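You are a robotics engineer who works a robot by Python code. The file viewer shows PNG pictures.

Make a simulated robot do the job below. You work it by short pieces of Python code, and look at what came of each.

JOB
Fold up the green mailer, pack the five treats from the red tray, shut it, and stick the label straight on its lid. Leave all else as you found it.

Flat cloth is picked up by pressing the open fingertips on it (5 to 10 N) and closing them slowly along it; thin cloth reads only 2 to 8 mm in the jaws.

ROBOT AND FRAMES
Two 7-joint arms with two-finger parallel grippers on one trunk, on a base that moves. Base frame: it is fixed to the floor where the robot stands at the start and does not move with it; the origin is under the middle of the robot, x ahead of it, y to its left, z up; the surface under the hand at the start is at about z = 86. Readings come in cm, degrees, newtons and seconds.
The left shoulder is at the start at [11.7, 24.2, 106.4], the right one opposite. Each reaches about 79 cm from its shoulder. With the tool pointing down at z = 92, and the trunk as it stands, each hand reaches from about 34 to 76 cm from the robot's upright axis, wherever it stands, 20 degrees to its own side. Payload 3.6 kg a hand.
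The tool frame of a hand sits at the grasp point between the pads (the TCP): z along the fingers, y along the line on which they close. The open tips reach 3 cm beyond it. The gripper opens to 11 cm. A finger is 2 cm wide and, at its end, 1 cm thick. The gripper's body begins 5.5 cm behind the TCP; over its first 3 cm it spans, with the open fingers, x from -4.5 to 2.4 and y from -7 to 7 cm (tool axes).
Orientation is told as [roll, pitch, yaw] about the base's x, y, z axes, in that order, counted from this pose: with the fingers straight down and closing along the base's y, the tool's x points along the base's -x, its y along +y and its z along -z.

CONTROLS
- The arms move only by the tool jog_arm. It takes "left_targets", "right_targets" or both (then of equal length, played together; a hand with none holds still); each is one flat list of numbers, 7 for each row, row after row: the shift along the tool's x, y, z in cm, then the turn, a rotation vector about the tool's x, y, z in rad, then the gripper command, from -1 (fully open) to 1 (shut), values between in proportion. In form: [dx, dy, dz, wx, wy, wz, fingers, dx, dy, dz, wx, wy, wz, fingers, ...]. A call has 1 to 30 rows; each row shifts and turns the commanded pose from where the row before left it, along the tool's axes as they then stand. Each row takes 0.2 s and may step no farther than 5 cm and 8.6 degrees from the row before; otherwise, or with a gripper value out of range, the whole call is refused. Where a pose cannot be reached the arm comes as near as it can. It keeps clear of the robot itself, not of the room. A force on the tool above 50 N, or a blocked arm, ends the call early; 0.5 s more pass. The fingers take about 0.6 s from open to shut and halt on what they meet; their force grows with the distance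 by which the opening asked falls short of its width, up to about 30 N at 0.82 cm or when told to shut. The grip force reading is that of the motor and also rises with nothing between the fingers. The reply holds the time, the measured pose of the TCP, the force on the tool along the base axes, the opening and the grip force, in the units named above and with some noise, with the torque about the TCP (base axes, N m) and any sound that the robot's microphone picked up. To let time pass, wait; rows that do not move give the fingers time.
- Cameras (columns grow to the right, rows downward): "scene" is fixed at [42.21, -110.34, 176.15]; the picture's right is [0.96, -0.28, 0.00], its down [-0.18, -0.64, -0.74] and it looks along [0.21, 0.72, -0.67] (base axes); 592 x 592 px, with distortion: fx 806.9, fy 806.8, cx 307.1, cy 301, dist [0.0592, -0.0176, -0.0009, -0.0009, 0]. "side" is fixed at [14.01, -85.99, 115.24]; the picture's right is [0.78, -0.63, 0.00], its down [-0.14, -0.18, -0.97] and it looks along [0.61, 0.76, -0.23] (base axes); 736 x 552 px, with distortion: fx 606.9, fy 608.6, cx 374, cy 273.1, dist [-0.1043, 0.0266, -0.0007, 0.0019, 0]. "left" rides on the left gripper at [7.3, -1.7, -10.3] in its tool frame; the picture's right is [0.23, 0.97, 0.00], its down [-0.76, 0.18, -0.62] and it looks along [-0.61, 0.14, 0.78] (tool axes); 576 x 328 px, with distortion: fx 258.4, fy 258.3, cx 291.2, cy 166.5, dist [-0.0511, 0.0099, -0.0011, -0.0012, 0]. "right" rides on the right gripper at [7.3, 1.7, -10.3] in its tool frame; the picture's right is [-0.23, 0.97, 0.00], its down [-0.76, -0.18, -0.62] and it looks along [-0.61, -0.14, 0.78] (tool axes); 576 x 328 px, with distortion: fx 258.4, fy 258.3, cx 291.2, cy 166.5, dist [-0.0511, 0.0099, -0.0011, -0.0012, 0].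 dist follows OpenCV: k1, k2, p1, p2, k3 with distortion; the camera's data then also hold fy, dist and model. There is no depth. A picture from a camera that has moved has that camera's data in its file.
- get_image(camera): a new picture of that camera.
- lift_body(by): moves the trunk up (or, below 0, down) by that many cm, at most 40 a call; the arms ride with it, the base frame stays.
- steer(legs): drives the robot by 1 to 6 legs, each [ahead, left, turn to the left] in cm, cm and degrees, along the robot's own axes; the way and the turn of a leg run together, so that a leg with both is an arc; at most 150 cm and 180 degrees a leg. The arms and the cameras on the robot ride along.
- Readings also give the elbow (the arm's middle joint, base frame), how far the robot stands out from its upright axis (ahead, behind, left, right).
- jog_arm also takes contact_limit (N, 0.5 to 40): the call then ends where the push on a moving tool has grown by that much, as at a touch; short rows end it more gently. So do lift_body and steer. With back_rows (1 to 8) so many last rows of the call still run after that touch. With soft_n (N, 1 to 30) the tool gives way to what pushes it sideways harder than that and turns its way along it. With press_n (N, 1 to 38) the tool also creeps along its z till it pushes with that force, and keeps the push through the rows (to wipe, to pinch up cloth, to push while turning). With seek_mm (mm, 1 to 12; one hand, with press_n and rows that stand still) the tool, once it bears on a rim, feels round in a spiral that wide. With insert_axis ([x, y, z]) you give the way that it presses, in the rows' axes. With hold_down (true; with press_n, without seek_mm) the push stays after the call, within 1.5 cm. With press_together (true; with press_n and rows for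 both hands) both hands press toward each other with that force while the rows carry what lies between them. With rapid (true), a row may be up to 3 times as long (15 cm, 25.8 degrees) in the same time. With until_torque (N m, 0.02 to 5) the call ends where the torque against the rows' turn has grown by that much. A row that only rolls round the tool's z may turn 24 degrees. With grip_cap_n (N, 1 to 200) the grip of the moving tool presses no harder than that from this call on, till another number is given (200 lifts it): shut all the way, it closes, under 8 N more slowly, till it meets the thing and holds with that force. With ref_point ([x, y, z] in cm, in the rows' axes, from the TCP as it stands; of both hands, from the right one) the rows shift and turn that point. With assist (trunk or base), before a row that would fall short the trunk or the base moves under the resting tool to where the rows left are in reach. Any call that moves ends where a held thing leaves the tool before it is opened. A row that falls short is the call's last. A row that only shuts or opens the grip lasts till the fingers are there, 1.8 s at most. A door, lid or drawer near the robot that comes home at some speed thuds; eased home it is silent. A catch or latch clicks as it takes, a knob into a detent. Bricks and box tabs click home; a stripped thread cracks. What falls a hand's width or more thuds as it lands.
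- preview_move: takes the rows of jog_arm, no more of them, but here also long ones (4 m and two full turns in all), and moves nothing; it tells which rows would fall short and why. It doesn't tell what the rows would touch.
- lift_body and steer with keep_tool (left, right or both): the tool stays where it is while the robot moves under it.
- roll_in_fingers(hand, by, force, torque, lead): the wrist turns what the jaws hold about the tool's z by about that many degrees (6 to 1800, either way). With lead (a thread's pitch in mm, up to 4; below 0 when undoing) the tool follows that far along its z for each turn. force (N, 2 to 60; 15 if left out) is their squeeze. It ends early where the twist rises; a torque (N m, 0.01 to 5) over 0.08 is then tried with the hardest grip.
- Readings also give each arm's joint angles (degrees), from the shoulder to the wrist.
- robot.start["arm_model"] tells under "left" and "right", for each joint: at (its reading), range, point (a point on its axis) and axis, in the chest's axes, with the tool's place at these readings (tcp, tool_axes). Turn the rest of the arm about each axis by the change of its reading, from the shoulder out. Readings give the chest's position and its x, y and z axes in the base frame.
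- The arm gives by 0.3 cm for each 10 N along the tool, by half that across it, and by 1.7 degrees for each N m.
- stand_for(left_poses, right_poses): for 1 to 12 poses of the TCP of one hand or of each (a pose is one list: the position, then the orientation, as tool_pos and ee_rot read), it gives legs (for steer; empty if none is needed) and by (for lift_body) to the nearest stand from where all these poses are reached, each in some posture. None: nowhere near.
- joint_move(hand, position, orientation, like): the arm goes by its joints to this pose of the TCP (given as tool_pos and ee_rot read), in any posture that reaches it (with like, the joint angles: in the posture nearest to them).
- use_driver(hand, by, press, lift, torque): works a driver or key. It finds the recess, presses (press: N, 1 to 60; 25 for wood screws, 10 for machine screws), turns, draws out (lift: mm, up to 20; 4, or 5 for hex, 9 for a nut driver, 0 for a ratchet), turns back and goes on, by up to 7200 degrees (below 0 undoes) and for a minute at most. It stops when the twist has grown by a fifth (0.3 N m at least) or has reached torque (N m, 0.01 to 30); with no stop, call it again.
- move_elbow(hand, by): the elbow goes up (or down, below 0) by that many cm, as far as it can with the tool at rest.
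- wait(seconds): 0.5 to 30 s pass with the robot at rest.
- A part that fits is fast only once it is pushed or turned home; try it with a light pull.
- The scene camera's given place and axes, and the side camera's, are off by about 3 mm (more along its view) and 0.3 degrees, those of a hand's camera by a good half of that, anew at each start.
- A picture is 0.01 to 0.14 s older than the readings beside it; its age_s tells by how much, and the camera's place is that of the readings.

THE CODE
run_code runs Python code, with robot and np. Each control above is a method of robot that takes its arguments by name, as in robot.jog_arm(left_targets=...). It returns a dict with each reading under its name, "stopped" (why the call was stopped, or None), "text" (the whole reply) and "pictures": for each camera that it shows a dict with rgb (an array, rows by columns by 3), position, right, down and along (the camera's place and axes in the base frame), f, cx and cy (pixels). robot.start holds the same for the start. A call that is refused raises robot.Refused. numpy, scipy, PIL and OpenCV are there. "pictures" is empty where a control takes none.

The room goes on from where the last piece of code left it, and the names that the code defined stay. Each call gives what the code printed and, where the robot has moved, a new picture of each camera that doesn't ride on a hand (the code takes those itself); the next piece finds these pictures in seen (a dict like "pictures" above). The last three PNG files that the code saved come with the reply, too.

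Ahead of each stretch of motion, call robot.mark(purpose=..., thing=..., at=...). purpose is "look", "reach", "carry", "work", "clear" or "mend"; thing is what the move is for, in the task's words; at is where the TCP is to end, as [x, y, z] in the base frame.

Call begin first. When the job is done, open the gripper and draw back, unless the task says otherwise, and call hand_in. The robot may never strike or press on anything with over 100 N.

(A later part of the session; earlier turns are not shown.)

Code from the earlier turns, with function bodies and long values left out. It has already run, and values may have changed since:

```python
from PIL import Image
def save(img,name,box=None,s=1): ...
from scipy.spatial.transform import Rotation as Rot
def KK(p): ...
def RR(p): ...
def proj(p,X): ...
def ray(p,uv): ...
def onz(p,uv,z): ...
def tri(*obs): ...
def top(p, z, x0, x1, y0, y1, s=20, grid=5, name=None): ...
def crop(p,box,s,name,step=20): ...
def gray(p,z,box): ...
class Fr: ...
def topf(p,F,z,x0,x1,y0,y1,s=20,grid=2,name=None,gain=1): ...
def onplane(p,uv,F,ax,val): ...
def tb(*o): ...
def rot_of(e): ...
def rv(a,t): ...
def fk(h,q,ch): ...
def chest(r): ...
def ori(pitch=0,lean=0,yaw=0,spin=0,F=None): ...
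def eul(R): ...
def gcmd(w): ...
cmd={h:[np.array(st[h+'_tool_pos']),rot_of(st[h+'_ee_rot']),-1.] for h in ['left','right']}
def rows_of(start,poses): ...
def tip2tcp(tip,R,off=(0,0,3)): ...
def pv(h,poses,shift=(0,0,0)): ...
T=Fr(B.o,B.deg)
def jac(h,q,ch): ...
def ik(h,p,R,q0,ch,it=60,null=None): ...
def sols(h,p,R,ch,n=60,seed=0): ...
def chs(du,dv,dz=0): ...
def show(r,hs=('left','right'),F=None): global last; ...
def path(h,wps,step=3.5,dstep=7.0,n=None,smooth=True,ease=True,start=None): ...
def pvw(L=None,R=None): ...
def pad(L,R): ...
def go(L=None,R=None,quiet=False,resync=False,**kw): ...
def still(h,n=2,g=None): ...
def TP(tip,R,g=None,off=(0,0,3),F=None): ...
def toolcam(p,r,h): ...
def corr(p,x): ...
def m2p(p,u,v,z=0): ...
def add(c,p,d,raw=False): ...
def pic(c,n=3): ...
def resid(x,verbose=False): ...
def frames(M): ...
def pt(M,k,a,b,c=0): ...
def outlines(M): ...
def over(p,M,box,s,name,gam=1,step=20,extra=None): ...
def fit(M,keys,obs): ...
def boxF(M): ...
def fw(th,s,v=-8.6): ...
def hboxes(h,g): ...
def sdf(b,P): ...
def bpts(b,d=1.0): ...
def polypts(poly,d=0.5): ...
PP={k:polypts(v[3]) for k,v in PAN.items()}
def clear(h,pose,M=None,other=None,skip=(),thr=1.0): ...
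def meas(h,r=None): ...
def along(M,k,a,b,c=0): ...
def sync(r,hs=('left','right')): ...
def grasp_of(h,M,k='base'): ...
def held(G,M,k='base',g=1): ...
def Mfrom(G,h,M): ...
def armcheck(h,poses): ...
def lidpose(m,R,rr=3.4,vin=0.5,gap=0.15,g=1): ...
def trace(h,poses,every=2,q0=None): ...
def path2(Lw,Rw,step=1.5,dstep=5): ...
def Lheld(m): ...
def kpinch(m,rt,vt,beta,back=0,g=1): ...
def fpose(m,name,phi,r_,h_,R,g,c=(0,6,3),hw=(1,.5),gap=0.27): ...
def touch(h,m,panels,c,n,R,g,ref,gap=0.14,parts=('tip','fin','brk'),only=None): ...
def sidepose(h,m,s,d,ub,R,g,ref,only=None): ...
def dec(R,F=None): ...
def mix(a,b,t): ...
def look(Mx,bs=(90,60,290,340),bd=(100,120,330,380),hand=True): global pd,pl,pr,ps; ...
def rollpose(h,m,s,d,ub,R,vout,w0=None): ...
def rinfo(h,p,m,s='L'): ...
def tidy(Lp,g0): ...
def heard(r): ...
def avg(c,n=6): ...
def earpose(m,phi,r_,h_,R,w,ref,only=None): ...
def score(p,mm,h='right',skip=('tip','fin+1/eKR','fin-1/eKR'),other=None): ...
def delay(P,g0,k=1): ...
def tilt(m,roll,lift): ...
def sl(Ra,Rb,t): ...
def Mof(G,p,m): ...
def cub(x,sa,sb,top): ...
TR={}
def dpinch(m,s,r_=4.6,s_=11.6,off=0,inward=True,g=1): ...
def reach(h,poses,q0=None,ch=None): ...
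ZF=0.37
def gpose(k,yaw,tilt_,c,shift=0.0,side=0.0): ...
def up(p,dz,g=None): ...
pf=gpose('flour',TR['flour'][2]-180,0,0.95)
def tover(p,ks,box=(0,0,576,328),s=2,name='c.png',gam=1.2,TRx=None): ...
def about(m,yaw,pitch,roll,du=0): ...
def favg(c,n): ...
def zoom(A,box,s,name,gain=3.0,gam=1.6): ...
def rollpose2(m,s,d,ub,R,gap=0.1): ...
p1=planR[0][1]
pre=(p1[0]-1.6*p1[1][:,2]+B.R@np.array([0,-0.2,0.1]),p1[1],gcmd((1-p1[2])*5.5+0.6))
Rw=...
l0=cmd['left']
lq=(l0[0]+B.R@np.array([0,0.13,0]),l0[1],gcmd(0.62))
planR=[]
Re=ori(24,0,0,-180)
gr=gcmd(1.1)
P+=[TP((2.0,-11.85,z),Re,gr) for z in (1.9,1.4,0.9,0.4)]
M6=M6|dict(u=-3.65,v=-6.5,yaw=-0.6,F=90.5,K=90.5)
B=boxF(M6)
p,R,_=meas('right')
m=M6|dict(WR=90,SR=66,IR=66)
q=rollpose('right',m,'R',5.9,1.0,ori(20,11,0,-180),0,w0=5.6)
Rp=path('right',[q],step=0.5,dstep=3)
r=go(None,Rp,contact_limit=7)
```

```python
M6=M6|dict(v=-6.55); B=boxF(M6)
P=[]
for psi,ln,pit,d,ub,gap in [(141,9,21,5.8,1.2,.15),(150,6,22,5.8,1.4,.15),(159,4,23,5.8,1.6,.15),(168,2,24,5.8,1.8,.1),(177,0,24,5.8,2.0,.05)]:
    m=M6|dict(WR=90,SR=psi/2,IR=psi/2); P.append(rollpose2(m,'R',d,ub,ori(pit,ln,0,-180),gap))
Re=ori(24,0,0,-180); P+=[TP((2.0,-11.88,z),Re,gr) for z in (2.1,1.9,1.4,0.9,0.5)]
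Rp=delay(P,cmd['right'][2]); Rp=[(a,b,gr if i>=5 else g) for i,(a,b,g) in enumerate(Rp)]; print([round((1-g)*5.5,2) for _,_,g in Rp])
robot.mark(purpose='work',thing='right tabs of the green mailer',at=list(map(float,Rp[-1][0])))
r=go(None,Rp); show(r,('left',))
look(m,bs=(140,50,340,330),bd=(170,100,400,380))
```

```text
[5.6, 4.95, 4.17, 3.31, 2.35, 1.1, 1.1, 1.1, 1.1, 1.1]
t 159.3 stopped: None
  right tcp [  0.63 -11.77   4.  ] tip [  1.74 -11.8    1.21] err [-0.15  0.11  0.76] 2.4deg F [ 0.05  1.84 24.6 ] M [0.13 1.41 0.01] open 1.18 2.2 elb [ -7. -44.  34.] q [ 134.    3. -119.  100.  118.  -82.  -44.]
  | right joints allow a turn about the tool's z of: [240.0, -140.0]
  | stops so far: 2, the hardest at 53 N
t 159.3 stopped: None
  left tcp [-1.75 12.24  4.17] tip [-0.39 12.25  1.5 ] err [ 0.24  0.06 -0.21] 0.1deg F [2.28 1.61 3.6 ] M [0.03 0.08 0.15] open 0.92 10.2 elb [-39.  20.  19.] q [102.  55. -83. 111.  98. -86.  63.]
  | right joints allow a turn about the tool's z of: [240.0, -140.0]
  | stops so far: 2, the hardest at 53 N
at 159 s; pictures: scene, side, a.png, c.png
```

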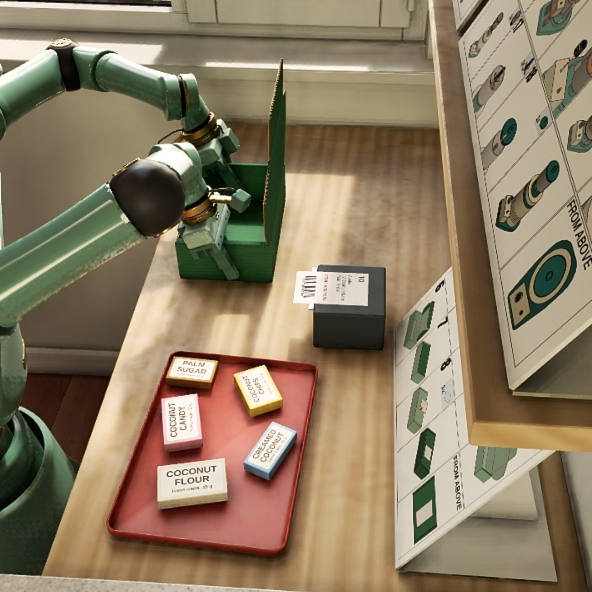

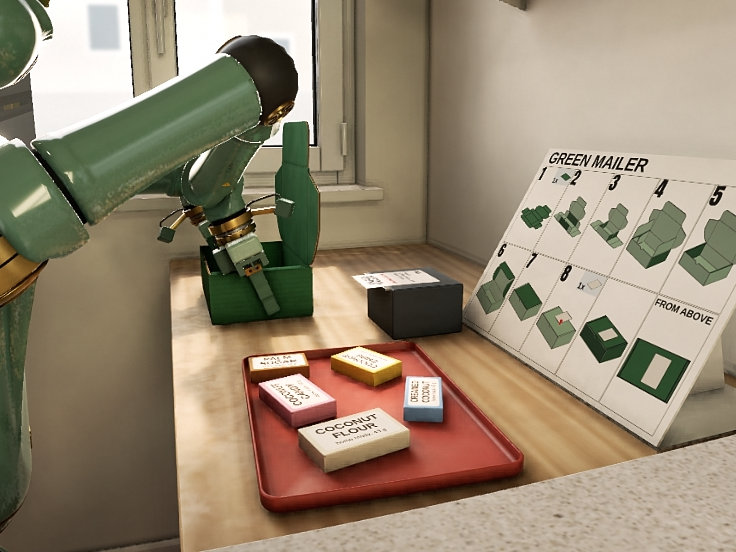

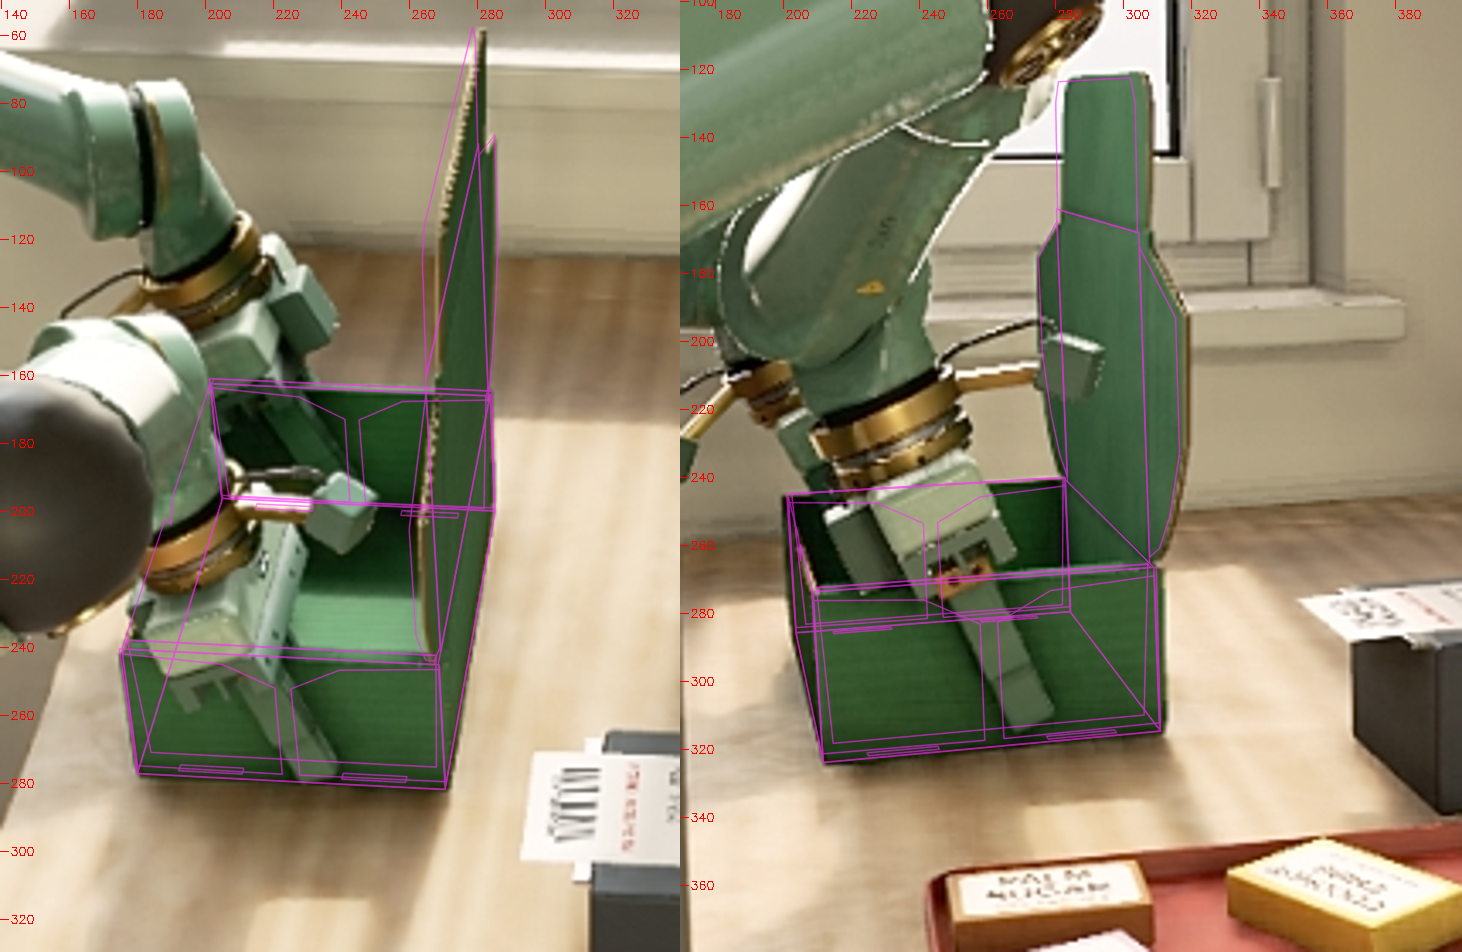

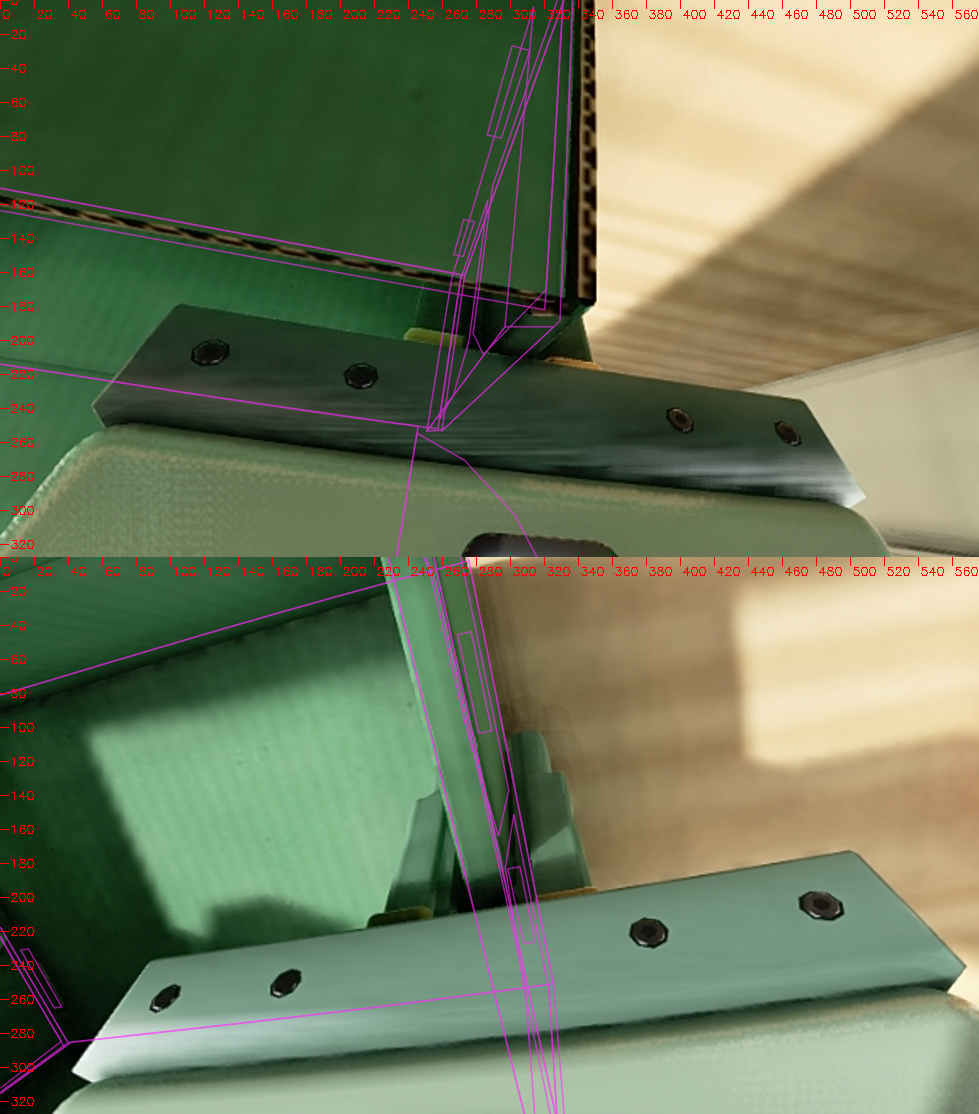

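```python
A0=favg('right',6)
Re2=ori(25,0,0,-180)
a=TP((2.0,-11.95,0.1),Re2,1); b=TP((2.0,-11.72,-0.1),Re2,gcmd(1.8))
r=go(None,[a,a,a,a]); A1=favg('right',6)
r=go(None,[(b[0]*.5+a[0]*.5,Re2,b[2]),b,b,b]); show(r,('left',)); A2=favg('right',6)
Image.fromarray(np.hstack([zoom(A,(205,0,345,215),3.6,None,1.3,1.3) for A in(A0,A1,A2)])).save('b.png')
```

```text
t 160.1 stopped: None
  right tcp [  0.62 -11.79   3.97] tip [  1.74 -11.8    1.19] err [-0.11  0.16  1.15] 3.1deg F [ 3.73  0.88 35.  ] M [ 0.14  1.99 -0.02] open 0.91 29.9 elb [ -7. -44.  35.] q [ 134.    3. -119.  100.  117.  -82.  -44.]
  | right joints allow a turn about the tool's z of: [240.0, -140.0]
  | stops so far: 2, the hardest at 53 N
t 161.0 stopped: None
  right tcp [  0.48 -11.72   3.83] tip [  1.56 -11.74   1.03] err [-0.25  0.    1.21] 3.8deg F [ 2.26 -2.57 34.  ] M [0.07 2.32 0.09] open 1.78 0.1 elb [ -7. -44.  34.] q [ 134.    3. -118.  100.  118.  -82.  -44.]
  | right joints allow a turn about the tool's z of: [240.0, -140.0]
  | heard: click, click
  | stops so far: 2, the hardest at 53 N
t 161.0 stopped: None
  left tcp [-1.8  12.23  4.17] tip [-0.44 12.25  1.5 ] err [ 0.19  0.05 -0.21] 0.1deg F [2.78 3.09 2.  ] M [0.01 0.1  0.11] open 0.92 11.1 elb [-39.  20.  19.] q [102.  55. -83. 111.  97. -86.  63.]
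  | right joints allow a turn about the tool's z of: [240.0, -140.0]
  | heard: click, click
  | stops so far: 2, the hardest at 53 N
at 161 s; pictures: scene, side, b.png
```

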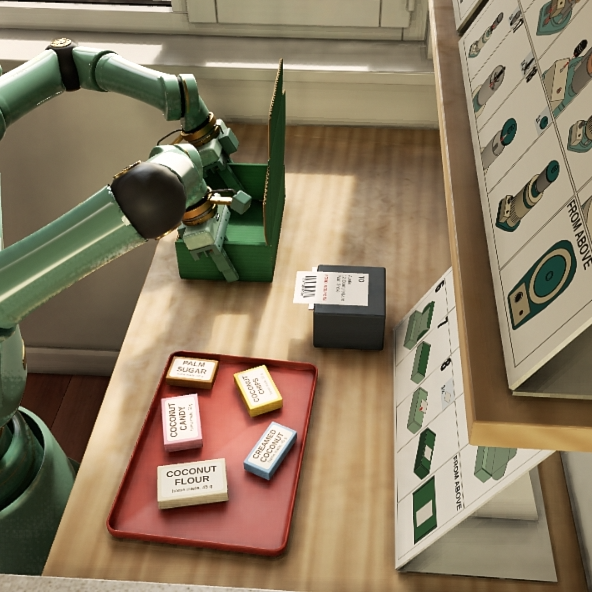

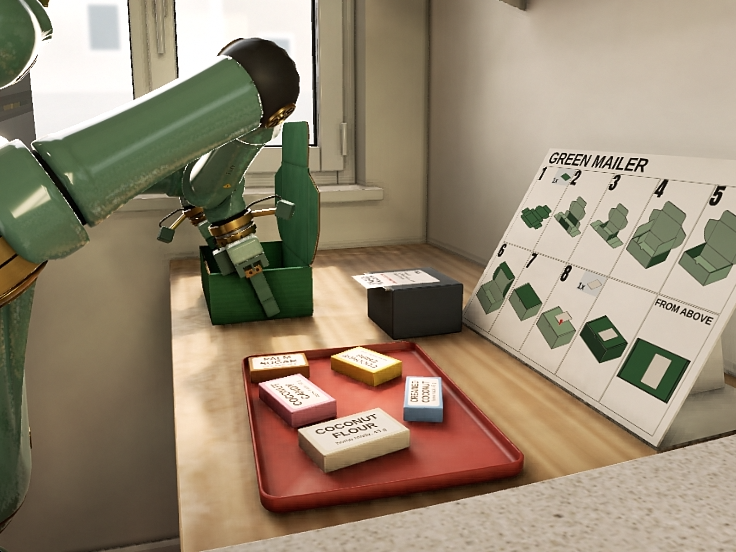

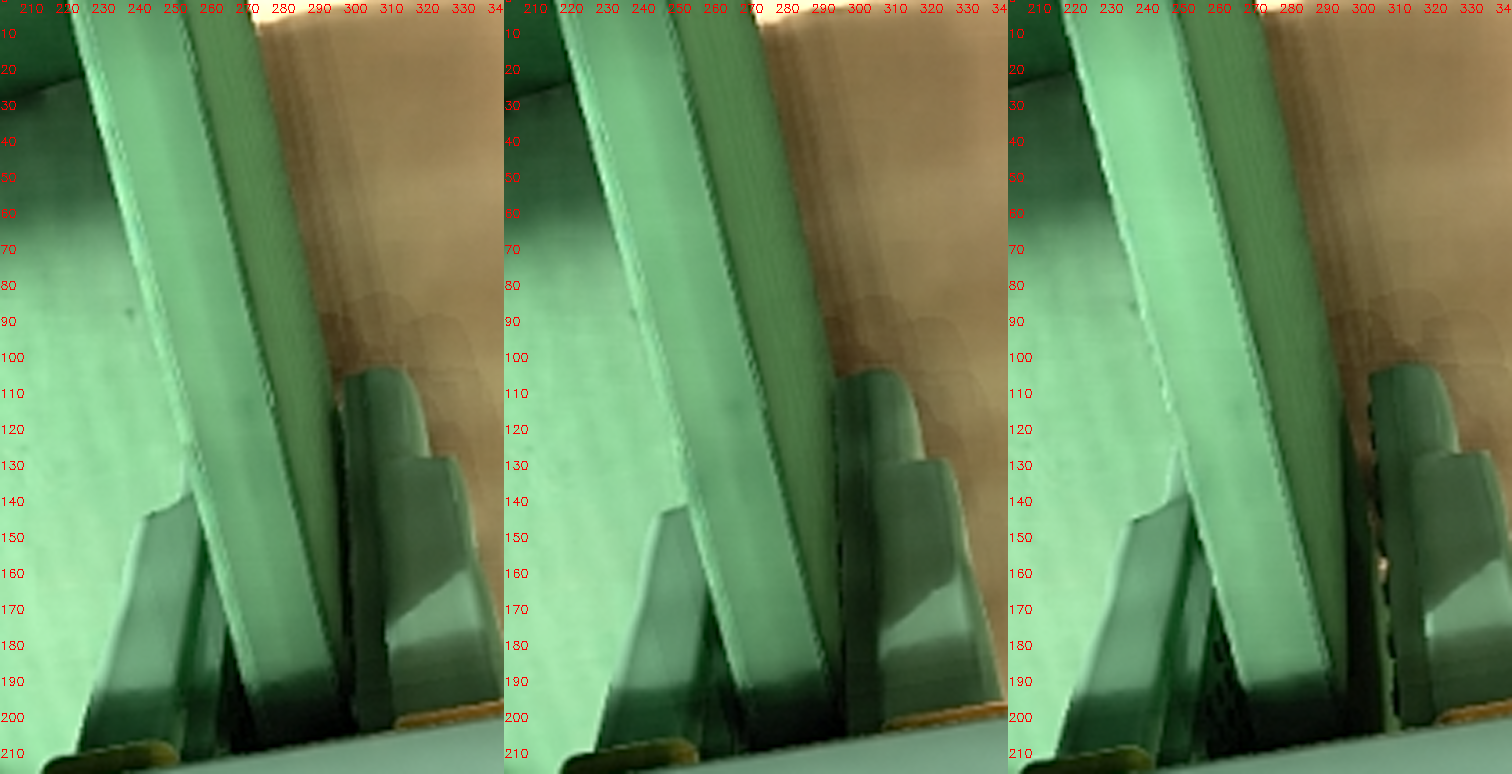

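```python
A0=favg('left',6)
l0=cmd['left']; go_=gcmd(1.8)
Lp=[(l0[0],l0[1],go_)]+[(l0[0]+B.R@np.array([0.1,-0.12*min(d,1.5),-d]),l0[1],go_) for d in (0.7,1.3,1.8,2.2,2.4,2.4,2.4)]
r0=cmd['right']; Rp=[(r0[0]+B.R@np.array([0,-0.1*min(d,1),d]),r0[1],r0[2]) for d in (0.4,0.9,1.4,1.9,2.3)]
robot.mark(purpose='work',thing='left tabs of the green mailer',at=list(map(float,Lp[-1][0])))
r=go(Lp,Rp)
A1=favg('left',6); As=favg('scene',16); Ar=favg('right',10)
Image.fromarray(np.hstack([zoom(A0,(260,125,370,225),7,None,1.6),zoom(A1,(260,125,370,225),7,None,1.6)])).save('b.png'); zoom(As,(180,135,290,215),10,'a.png',2.5); zoom(Ar,(0,0,400,328),2.8,'c.png',1.6,1.6);
```

```text
t 164.3 stopped: None
  left tcp [-1.95 12.13  3.78] tip [-0.68 12.13  1.06] err [-0.06  0.12  1.8 ] 2.0deg F [-2.86  4.15 41.3 ] M [-0.11  1.69 -0.09] open 1.83 0.0 elb [-38.  20.  19.] q [101.  54. -84. 110.  99. -87.  62.]
  right tcp [  0.59 -11.84   4.86] tip [  1.85 -11.89   2.14] err [-0.14 -0.02 -0.06] 1.2deg F [ 0.36 -0.4  -0.4 ] M [0.   0.   0.01] open 1.78 0.0 elb [ -8. -43.  35.] q [ 136.    2. -119.  100.  117.  -83.  -42.]
  | left joints allow a turn about the tool's z of: [230.0, -110.0]
  | right joints allow a turn about the tool's z of: [240.0, -140.0]
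  | stops so far: 2, the hardest at 53 N
at 164 s; pictures: scene, side, b.png, a.png, c.png
```

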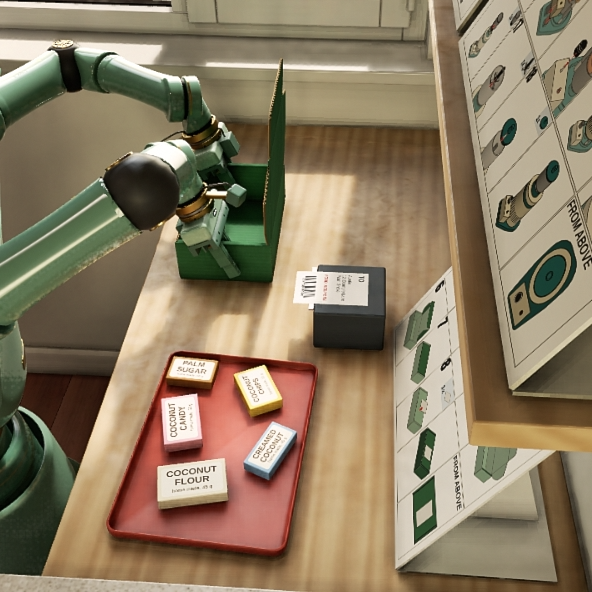

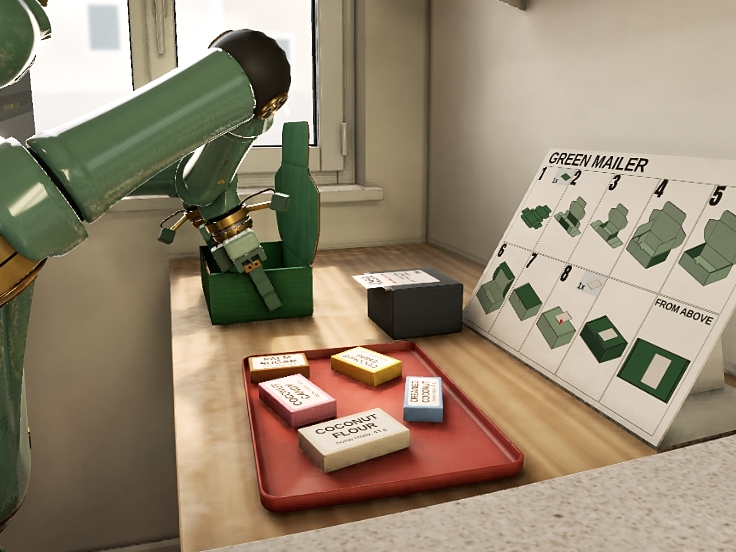

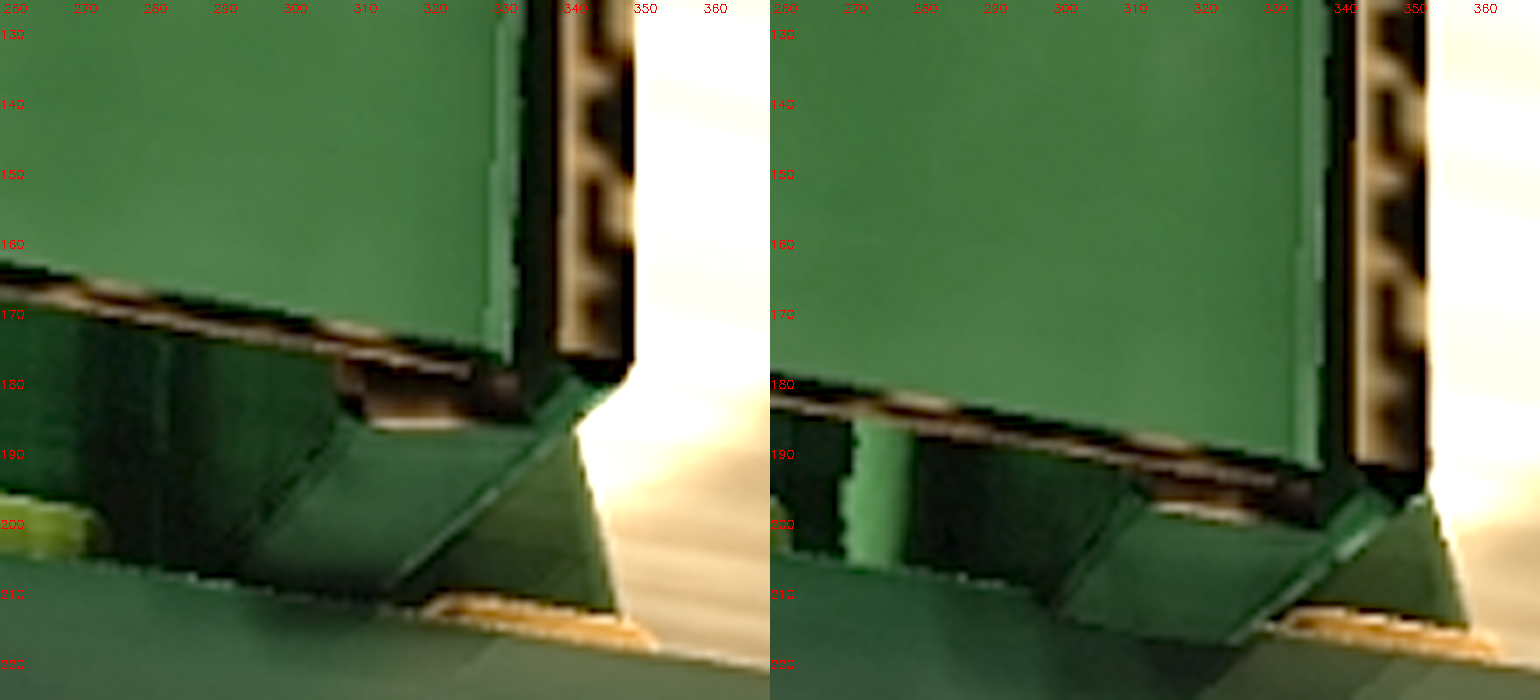

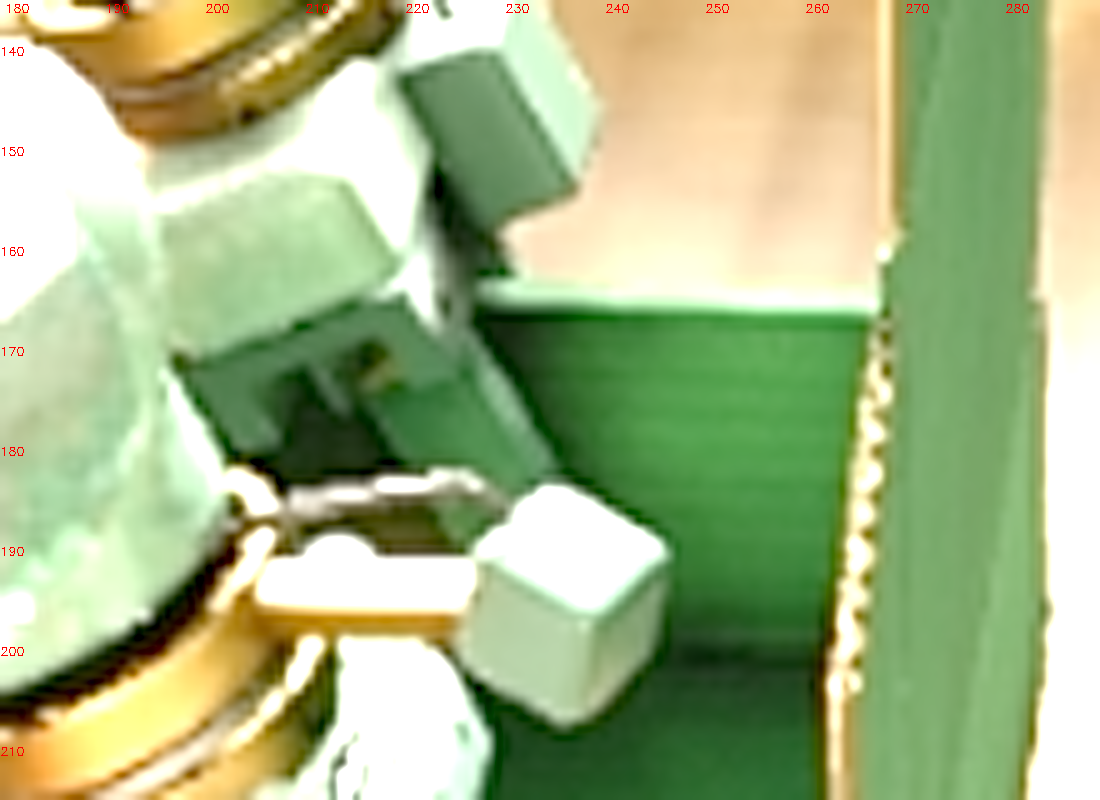

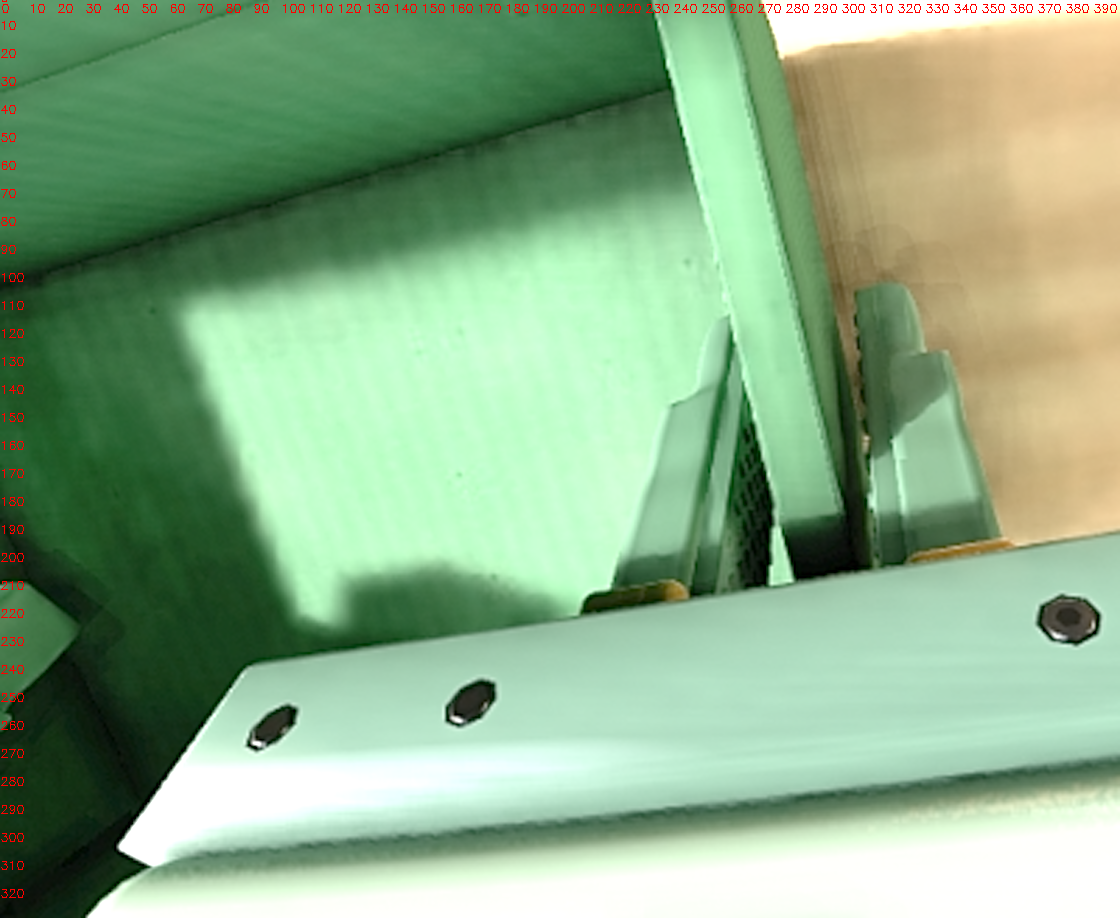

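```python
M7=M6|dict(u=-3.6,v=-6.4,yaw=-0.4,WR=90,SR=85,IR=95,SL=85,IL=95,eFR=90,eKR=90,F=90,K=90); B7=boxF(M7)
M4=M7|dict(u=-6.5,v=-8.0,yaw=0); B=B4=boxF(M4)
Rw=[TP((0.2,-12.0,10.3),ori(20,0,0,-180,F=B7),gcmd(2.6),F=B7),
    TP((-4.5,-29,12.5),ori(11,0,0,-177,F=T),gcmd(5),F=T),
    TP((-2.6,-53,10.0),ori(1,0,0,-169,F=T),pf[2],F=T),up(pf,3.6),pf]
Rp=delay(path('right',Rw,step=4.0,dstep=7),cmd['right'][2])
lu=(l0[0]+np.array([0,0,0.15]),l0[1]); gp=gcmd(0.62)
d=T.w([M4['u'],M4['v'],0])-T.w([M7['u'],M7['v'],0]); l1=(lu[0]+d,Rot.from_euler('z',0.4,degrees=True).as_matrix()@lu[1])
Lp=path('left',[(lu[0],lu[1],go_)],n=4)+[(lu[0],lu[1],go_),(lu[0],lu[1],gp),(lu[0],lu[1],gp),(lu[0],lu[1],gp)]
Lp+=path('left',[(l1[0],l1[1],gp)],n=5,start=Lp[-1])+[(l1[0],l1[1],gp),(l1[0],l1[1],gcmd(3.0))]
Lq,Rq=pad(Lp,Rp); print(len(Lp),len(Rp))
bad=[(i,clear('right',b,mix(M7,M4,float(np.clip((i-7)/5,0,1))),a,thr=1.0,skip=('treats','tray','table','/WR','/SR','/IR','/eFR','/eKR'))) for i,(a,b) in enumerate(zip(Lq,Rq))]; print([x for x in bad if x[1]])
t=pvw(Lp,Rp); print(t[:200])
if t.startswith('every') and not any(x[1] for x in bad):
    robot.mark(purpose='reach',thing='coconut flour treat',at=list(map(float,pf[0])))
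    r=go(Lp,Rp)
    pr=pic('right',3); tover(pr,TR); ps=pic('scene',4); over(ps,M4,(130,50,330,330),3.4,'a.png',1.3); pl=pic('left',2); over(pl,M4,(0,0,576,328),1.6,'b.png',1.4)
```

```text
15 17
[]
every row is in reach
t 168.2 stopped: None
  left tcp [-1.8  11.99  4.43] tip [-0.45 11.99  1.75] err [ 0.11 -0.07 -0.1 ] 0.4deg F [-0.12 -0.26 -0.3 ] M [ 0.02 -0.02  0.03] open 3.04 0.1 elb [-40.  21.  19.] q [102.  58. -84. 119.  97. -88.  69.]
  right tcp [  4.97 -53.15   4.29] tip [  4.96 -53.22   1.29] err [0.15 0.14 0.75] 1.4deg F [ 0.33 -0.31  0.1 ] M [-0.03  0.01  0.02] open 7.29 0.0 elb [-20. -83.  20.] q [ 144.   91. -122.  126.  133. -119.  -96.]
  | left joints allow a turn about the tool's z of: [240.0, -100.0]
  | right joints allow a turn about the tool's z of: [260.0, -70.0]
  | stops so far: 2, the hardest at 53 N
at 168 s; pictures: scene, side, c.png, a.png, b.png
```

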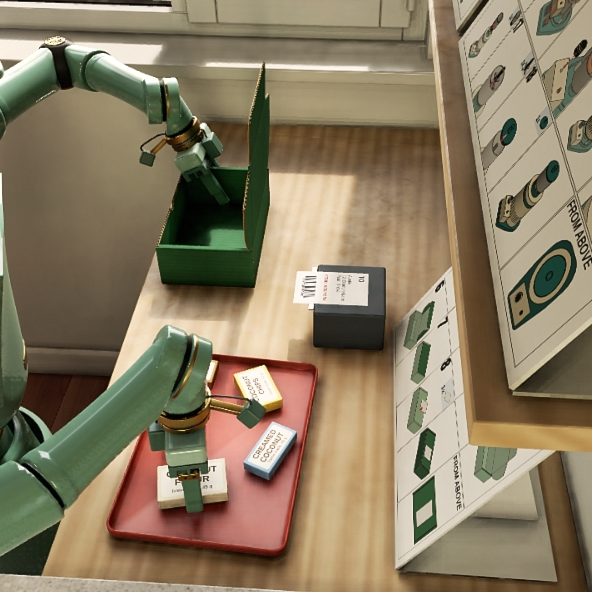

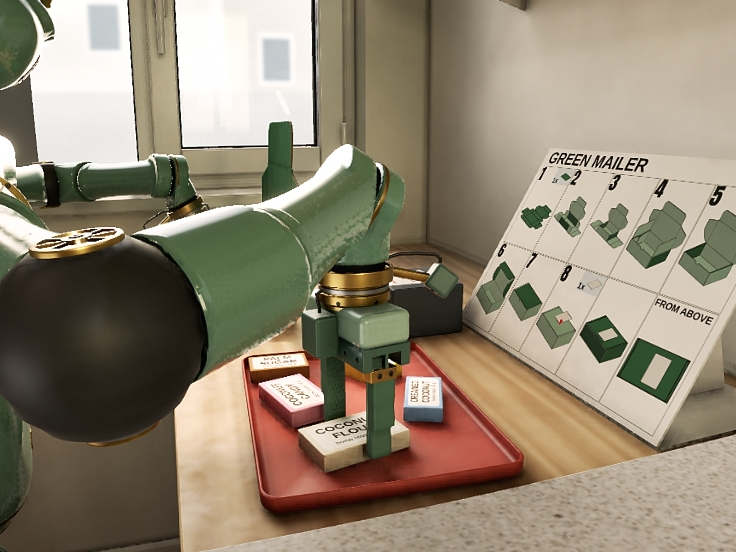

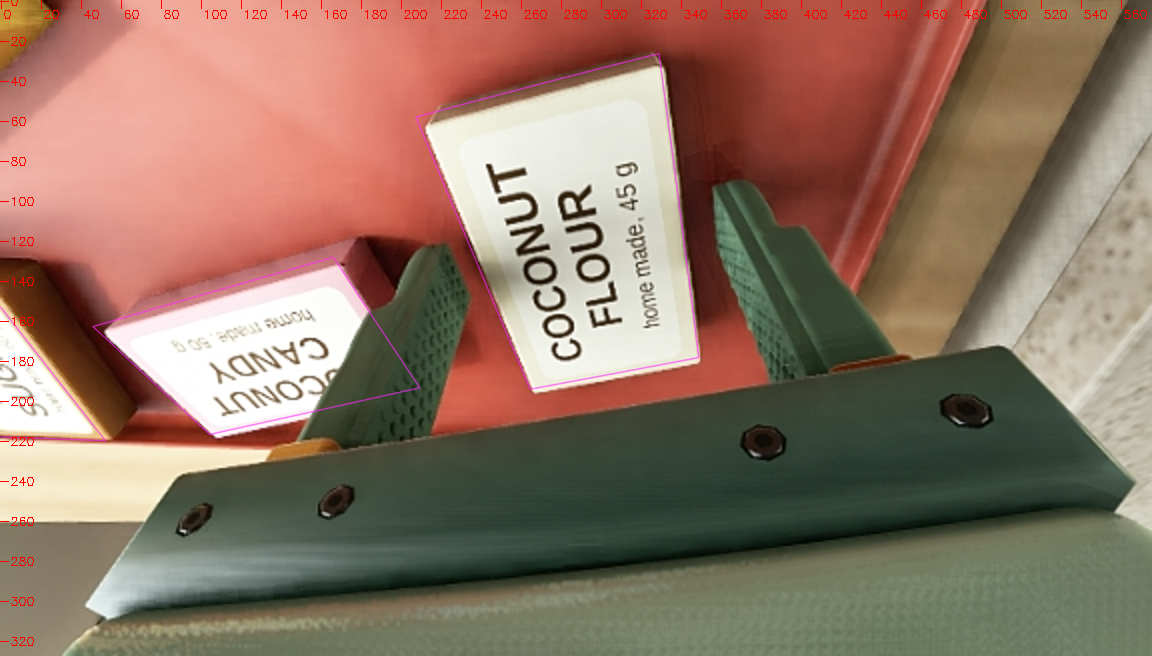

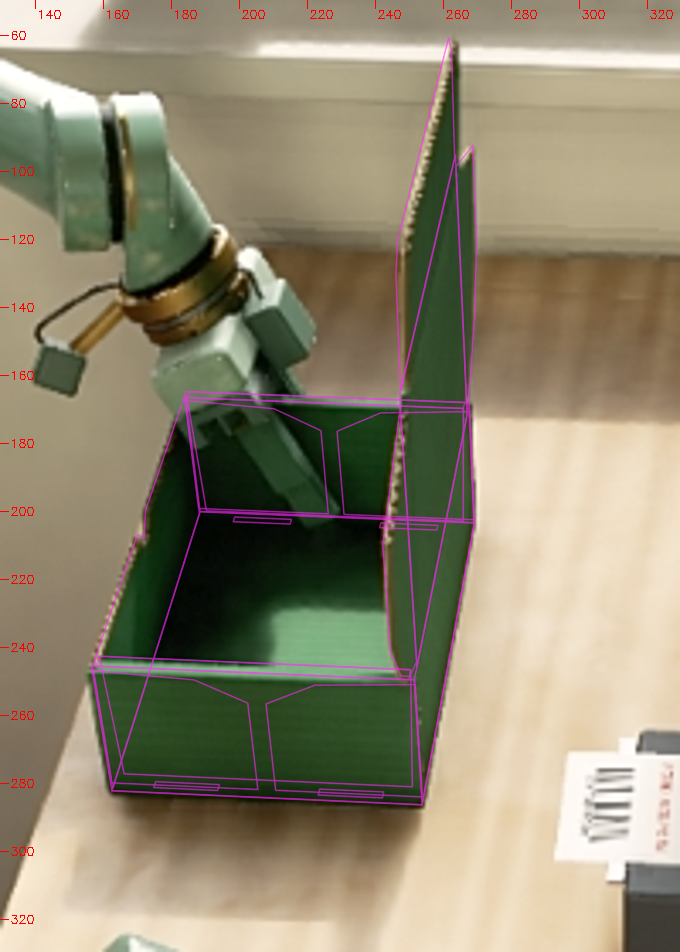

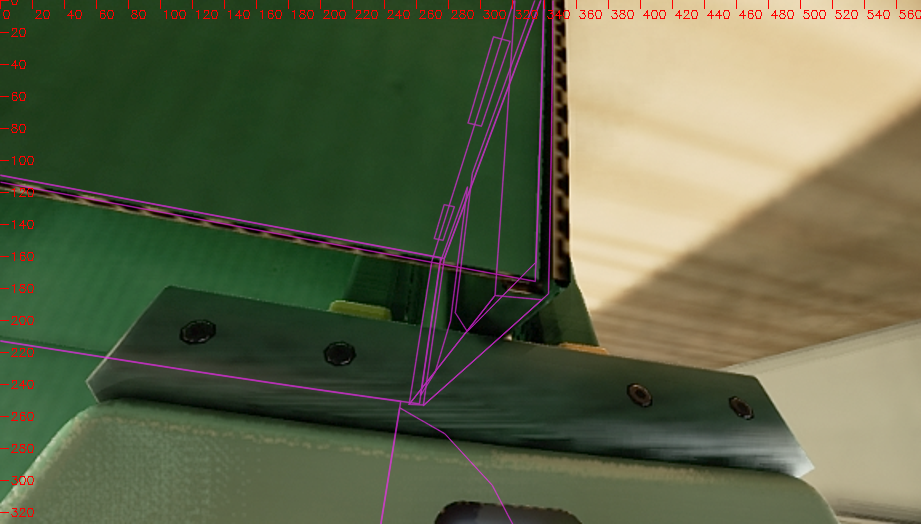

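```python
def placepose(k,g,ub,vb,zs,yaw=-90):
    """g: grasp pose on treat k; returns the pose that sets it at (ub,vb) in the box on support height zs"""
    u,v,a,L,Wd,z0,z1=TR[k]; c=T.w([u,v,ZF]); xh=T.R.T@g[1][:,1]; ygr=np.degrees(np.arctan2(-xh[0],xh[1]))
    Q=Rot.from_euler('z',(yaw+M4['yaw']-ygr),degrees=True).as_matrix(); cn=B4.w([ub,vb,0]); cn[2]=86+zs
    return (cn+Q@(g[0]-c),Q@g[1],g[2])
def carry(k,g,pp,gg,zt=10.3):
    u,v=TR[k][:2]; dz=zt-ZF; a=T.l(g[0]); b=T.l(pp[0]); top=max(a[2]+dz,b[2]+2)
    W=[up(g,2.5,gg),(T.w([a[0]*.7+b[0]*.3-0.5,a[1]+(-24-a[1])*0.45,a[2]+dz*0.8]),sl(g[1],pp[1],.4),gg),
       (T.w([b[0]-0.7,-25,top]),sl(g[1],pp[1],.9),gg),(T.w([b[0]-0.2,b[1]-0.8,top-0.4]),pp[1],gg),up(pp,min(3.5,top-b[2]-2),gg),(pp[0],pp[1],gg)]
    return path('right',W,step=4.0,dstep=7.3,start=(g[0],g[1],gg))
def tclear(k,g,P,m):
    """least distance of the carried treat to the mailer's panels"""
    x=TR[k]; pts=np.array([cub(x,a,b,t) for a in np.linspace(-1,1,9) for b in np.linspace(-1,1,5) for t in(0,1)]); loc=(pts-g[0])@g[1]
    Fm=frames(m); Pn=np.vstack([PP[n]@Fm[n][1].T+Fm[n][0] for n in Fm if n!='base']); from scipy.spatial import cKDTree; tr=cKDTree(Pn)
    return round(min(tr.query(loc@R.T+p)[0].min() for p,R,_ in P),1)
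def dense(P):
    out=[]
    for a,b in zip(P[:-1],P[1:]): out+=[a,((a[0]+b[0])/2,sl(a[1],b[1],.5),a[2])]
    return out+[P[-1]]
def chk(P,m,other=None,h='right',skip=('treats','tray','table','/base'),thr=1.0):
    w={}
    for b in dense(P):
        for k_,v_ in clear(h,b,m,other,skip=skip,thr=thr).items(): w[k_]=min(w.get(k_,9),v_)
    return w
ZB=0.3
gg=gcmd(TR['flour'][4]-0.65); ppf=placepose('flour',pf,-0.4,-5.3,ZB+0.03)
Rp=[(pf[0],pf[1],gg)]*3+carry('flour',pf,ppf,gg)
l0=cmd['left']; park=TP((2.0,15.8,19.5),ori(10,0,0,-55),gcmd(3.0))
Lp=path('left',[(l0[0]+B4.R@np.array([-0.6,0.1,8.2]),sl(l0[1],ori(20,0,0),1),l0[2]),park],step=3.2,dstep=7)
print(len(Rp),len(Lp),B.l(ppf[0]+3*ppf[1][:,2]),dec(ppf[1]))
print('treat',tclear('flour',pf,dense(Rp),M4),chk(Rp,M4,Lp[-1]),chk(Lp,M4,None,'left'))
print(pvw(Lp,Rp)[:300],armcheck('right',Rp),armcheck('left',Lp))
```

```text
21 13 [-0.4 -5.3  0.5] ('x', array([-0.,  1.,  0.]), 'y', array([1., 0., 0.]), 'z', array([ 0.,  0., -1.]))
treat 1.4 {} {'tip-1/IL': 0.9, 'fin-1/IL': 0.9, 'tip-1/SL': 1.0}
every row is in reach right elbow [-20. -83.  20.]..[ -5. -42.  34.] clear (14.2, 'table') ikerr 0.000 q [ 116.    2. -100.   83.  132.  -99. -140.] left elbow [-40.  16.  21.]..[-33.  21.  29.] clear (5.9, 'sill') ikerr 0.000 q [ 123.   40.  -77.   81.  146. -134.   18.]
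at 168 s; pictures: scene, side
```

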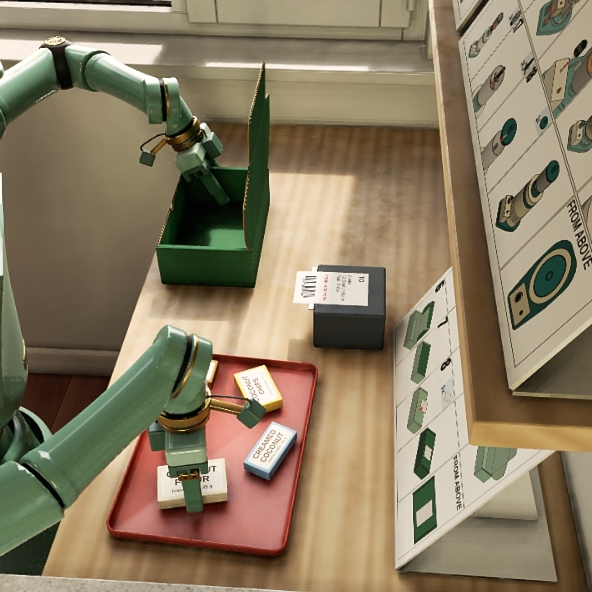

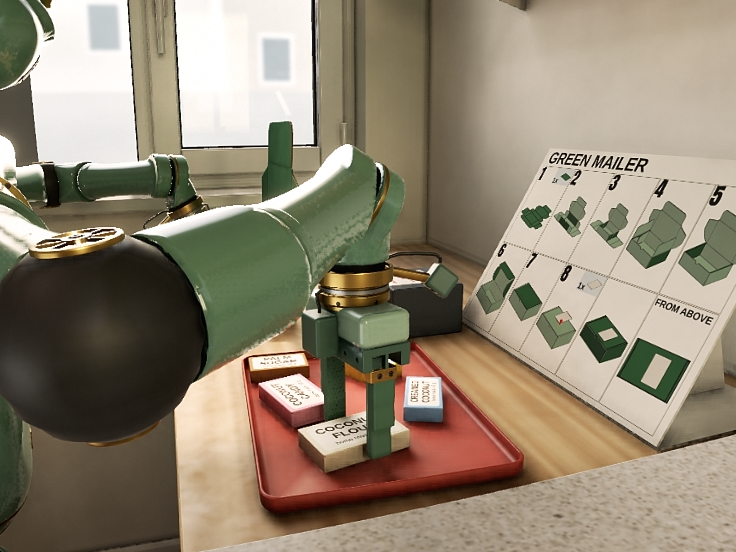

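```python
def carry(k,g,pp,gg,zt=10.4):
    dz=zt-ZF; a=T.l(g[0]); b=T.l(pp[0]); top=max(a[2]+dz,b[2]+2)
    W=[up(g,2.5,gg),(T.w([a[0]*.65+b[0]*.35-0.5,a[1]+(-25-a[1])*0.45,a[2]+dz*0.8]),sl(g[1],pp[1],.42),gg),
       (T.w([b[0]-0.6,-26,top]),sl(g[1],pp[1],.9),gg),(T.w([b[0]-0.1,b[1]-0.1,top-0.3]),pp[1],gg)]
    P=path('right',W,step=4.0,dstep=7.3,start=(g[0],g[1],gg))
    return P+path('right',[(pp[0],pp[1],gg)],step=2.6,start=P[-1])
robot.mark(purpose='reach',thing='coconut flour treat',at=list(map(float,pf[0])))
r=go(Lp[:3],[(pf[0],pf[1],gg)]*3)
if abs(r['right_opening']-TR['flour'][4])<0.5 and r['right_grip_force']>5:
    robot.mark(purpose='carry',thing='coconut flour treat',at=list(map(float,ppf[0])))
    Rp=carry('flour',pf,ppf,gg); r=go(Lp[3:],Rp+[Rp[-1]])
    look(M4,bs=(110,50,310,330),bd=(140,100,370,380))
```

```text
t 169.9 stopped: None
  left tcp [-2.17 11.94 11.95] tip [-1.12 11.93  9.14] err [ 0.32 -0.18 -0.16] 0.2deg F [0.06 0.13 0.4 ] M [ 0.    0.02 -0.01] open 3.04 0.0 elb [-39.  20.  24.] q [ 114.   54.  -83.  113.  119. -102.   72.]
  right tcp [  4.85 -53.32   4.48] tip [  4.84 -53.39   1.48] err [ 0.03 -0.03  0.94] 1.3deg F [ 1.16 -0.53 -0.3 ] M [ 0.01 -0.02 -0.06] open 5.46 17.1 elb [-20. -83.  20.] q [ 144.   91. -121.  127.  134. -120.  -96.]
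  | left joints allow a turn about the tool's z of: [270.0, -110.0]
  | right joints allow a turn about the tool's z of: [260.0, -70.0]
  | stops so far: 2, the hardest at 53 N
t 174.6 stopped: None
  left tcp [ 1.59 15.74 22.26] tip [ 2.11 15.72 19.31] err [ 0.11 -0.06 -0.19] 0.3deg F [-0.19 -0.07  0.4 ] M [-0.01  0.01 -0.02] open 3.04 0.1 elb [-33.  16.  28.] q [ 122.   40.  -77.   81.  146. -134.   18.]
  right tcp [-0.39 -5.18  4.13] tip [-0.4  -5.24  1.13] err [0.01 0.12 0.63] 1.2deg F [ 1.4   1.69 18.4 ] M [ 0.02 -0.08 -0.15] open 5.45 18.0 elb [ -5. -42.  25.] q [ 114.    1.  -96.   82.  133. -105. -137.]
  | left joints allow a turn about the tool's z of: [210.0, -190.0]
  | right joints allow a turn about the tool's z of: [340.0, -70.0]
  | stops so far: 2, the hardest at 53 N
at 175 s; pictures: scene, side, a.png, c.png
```

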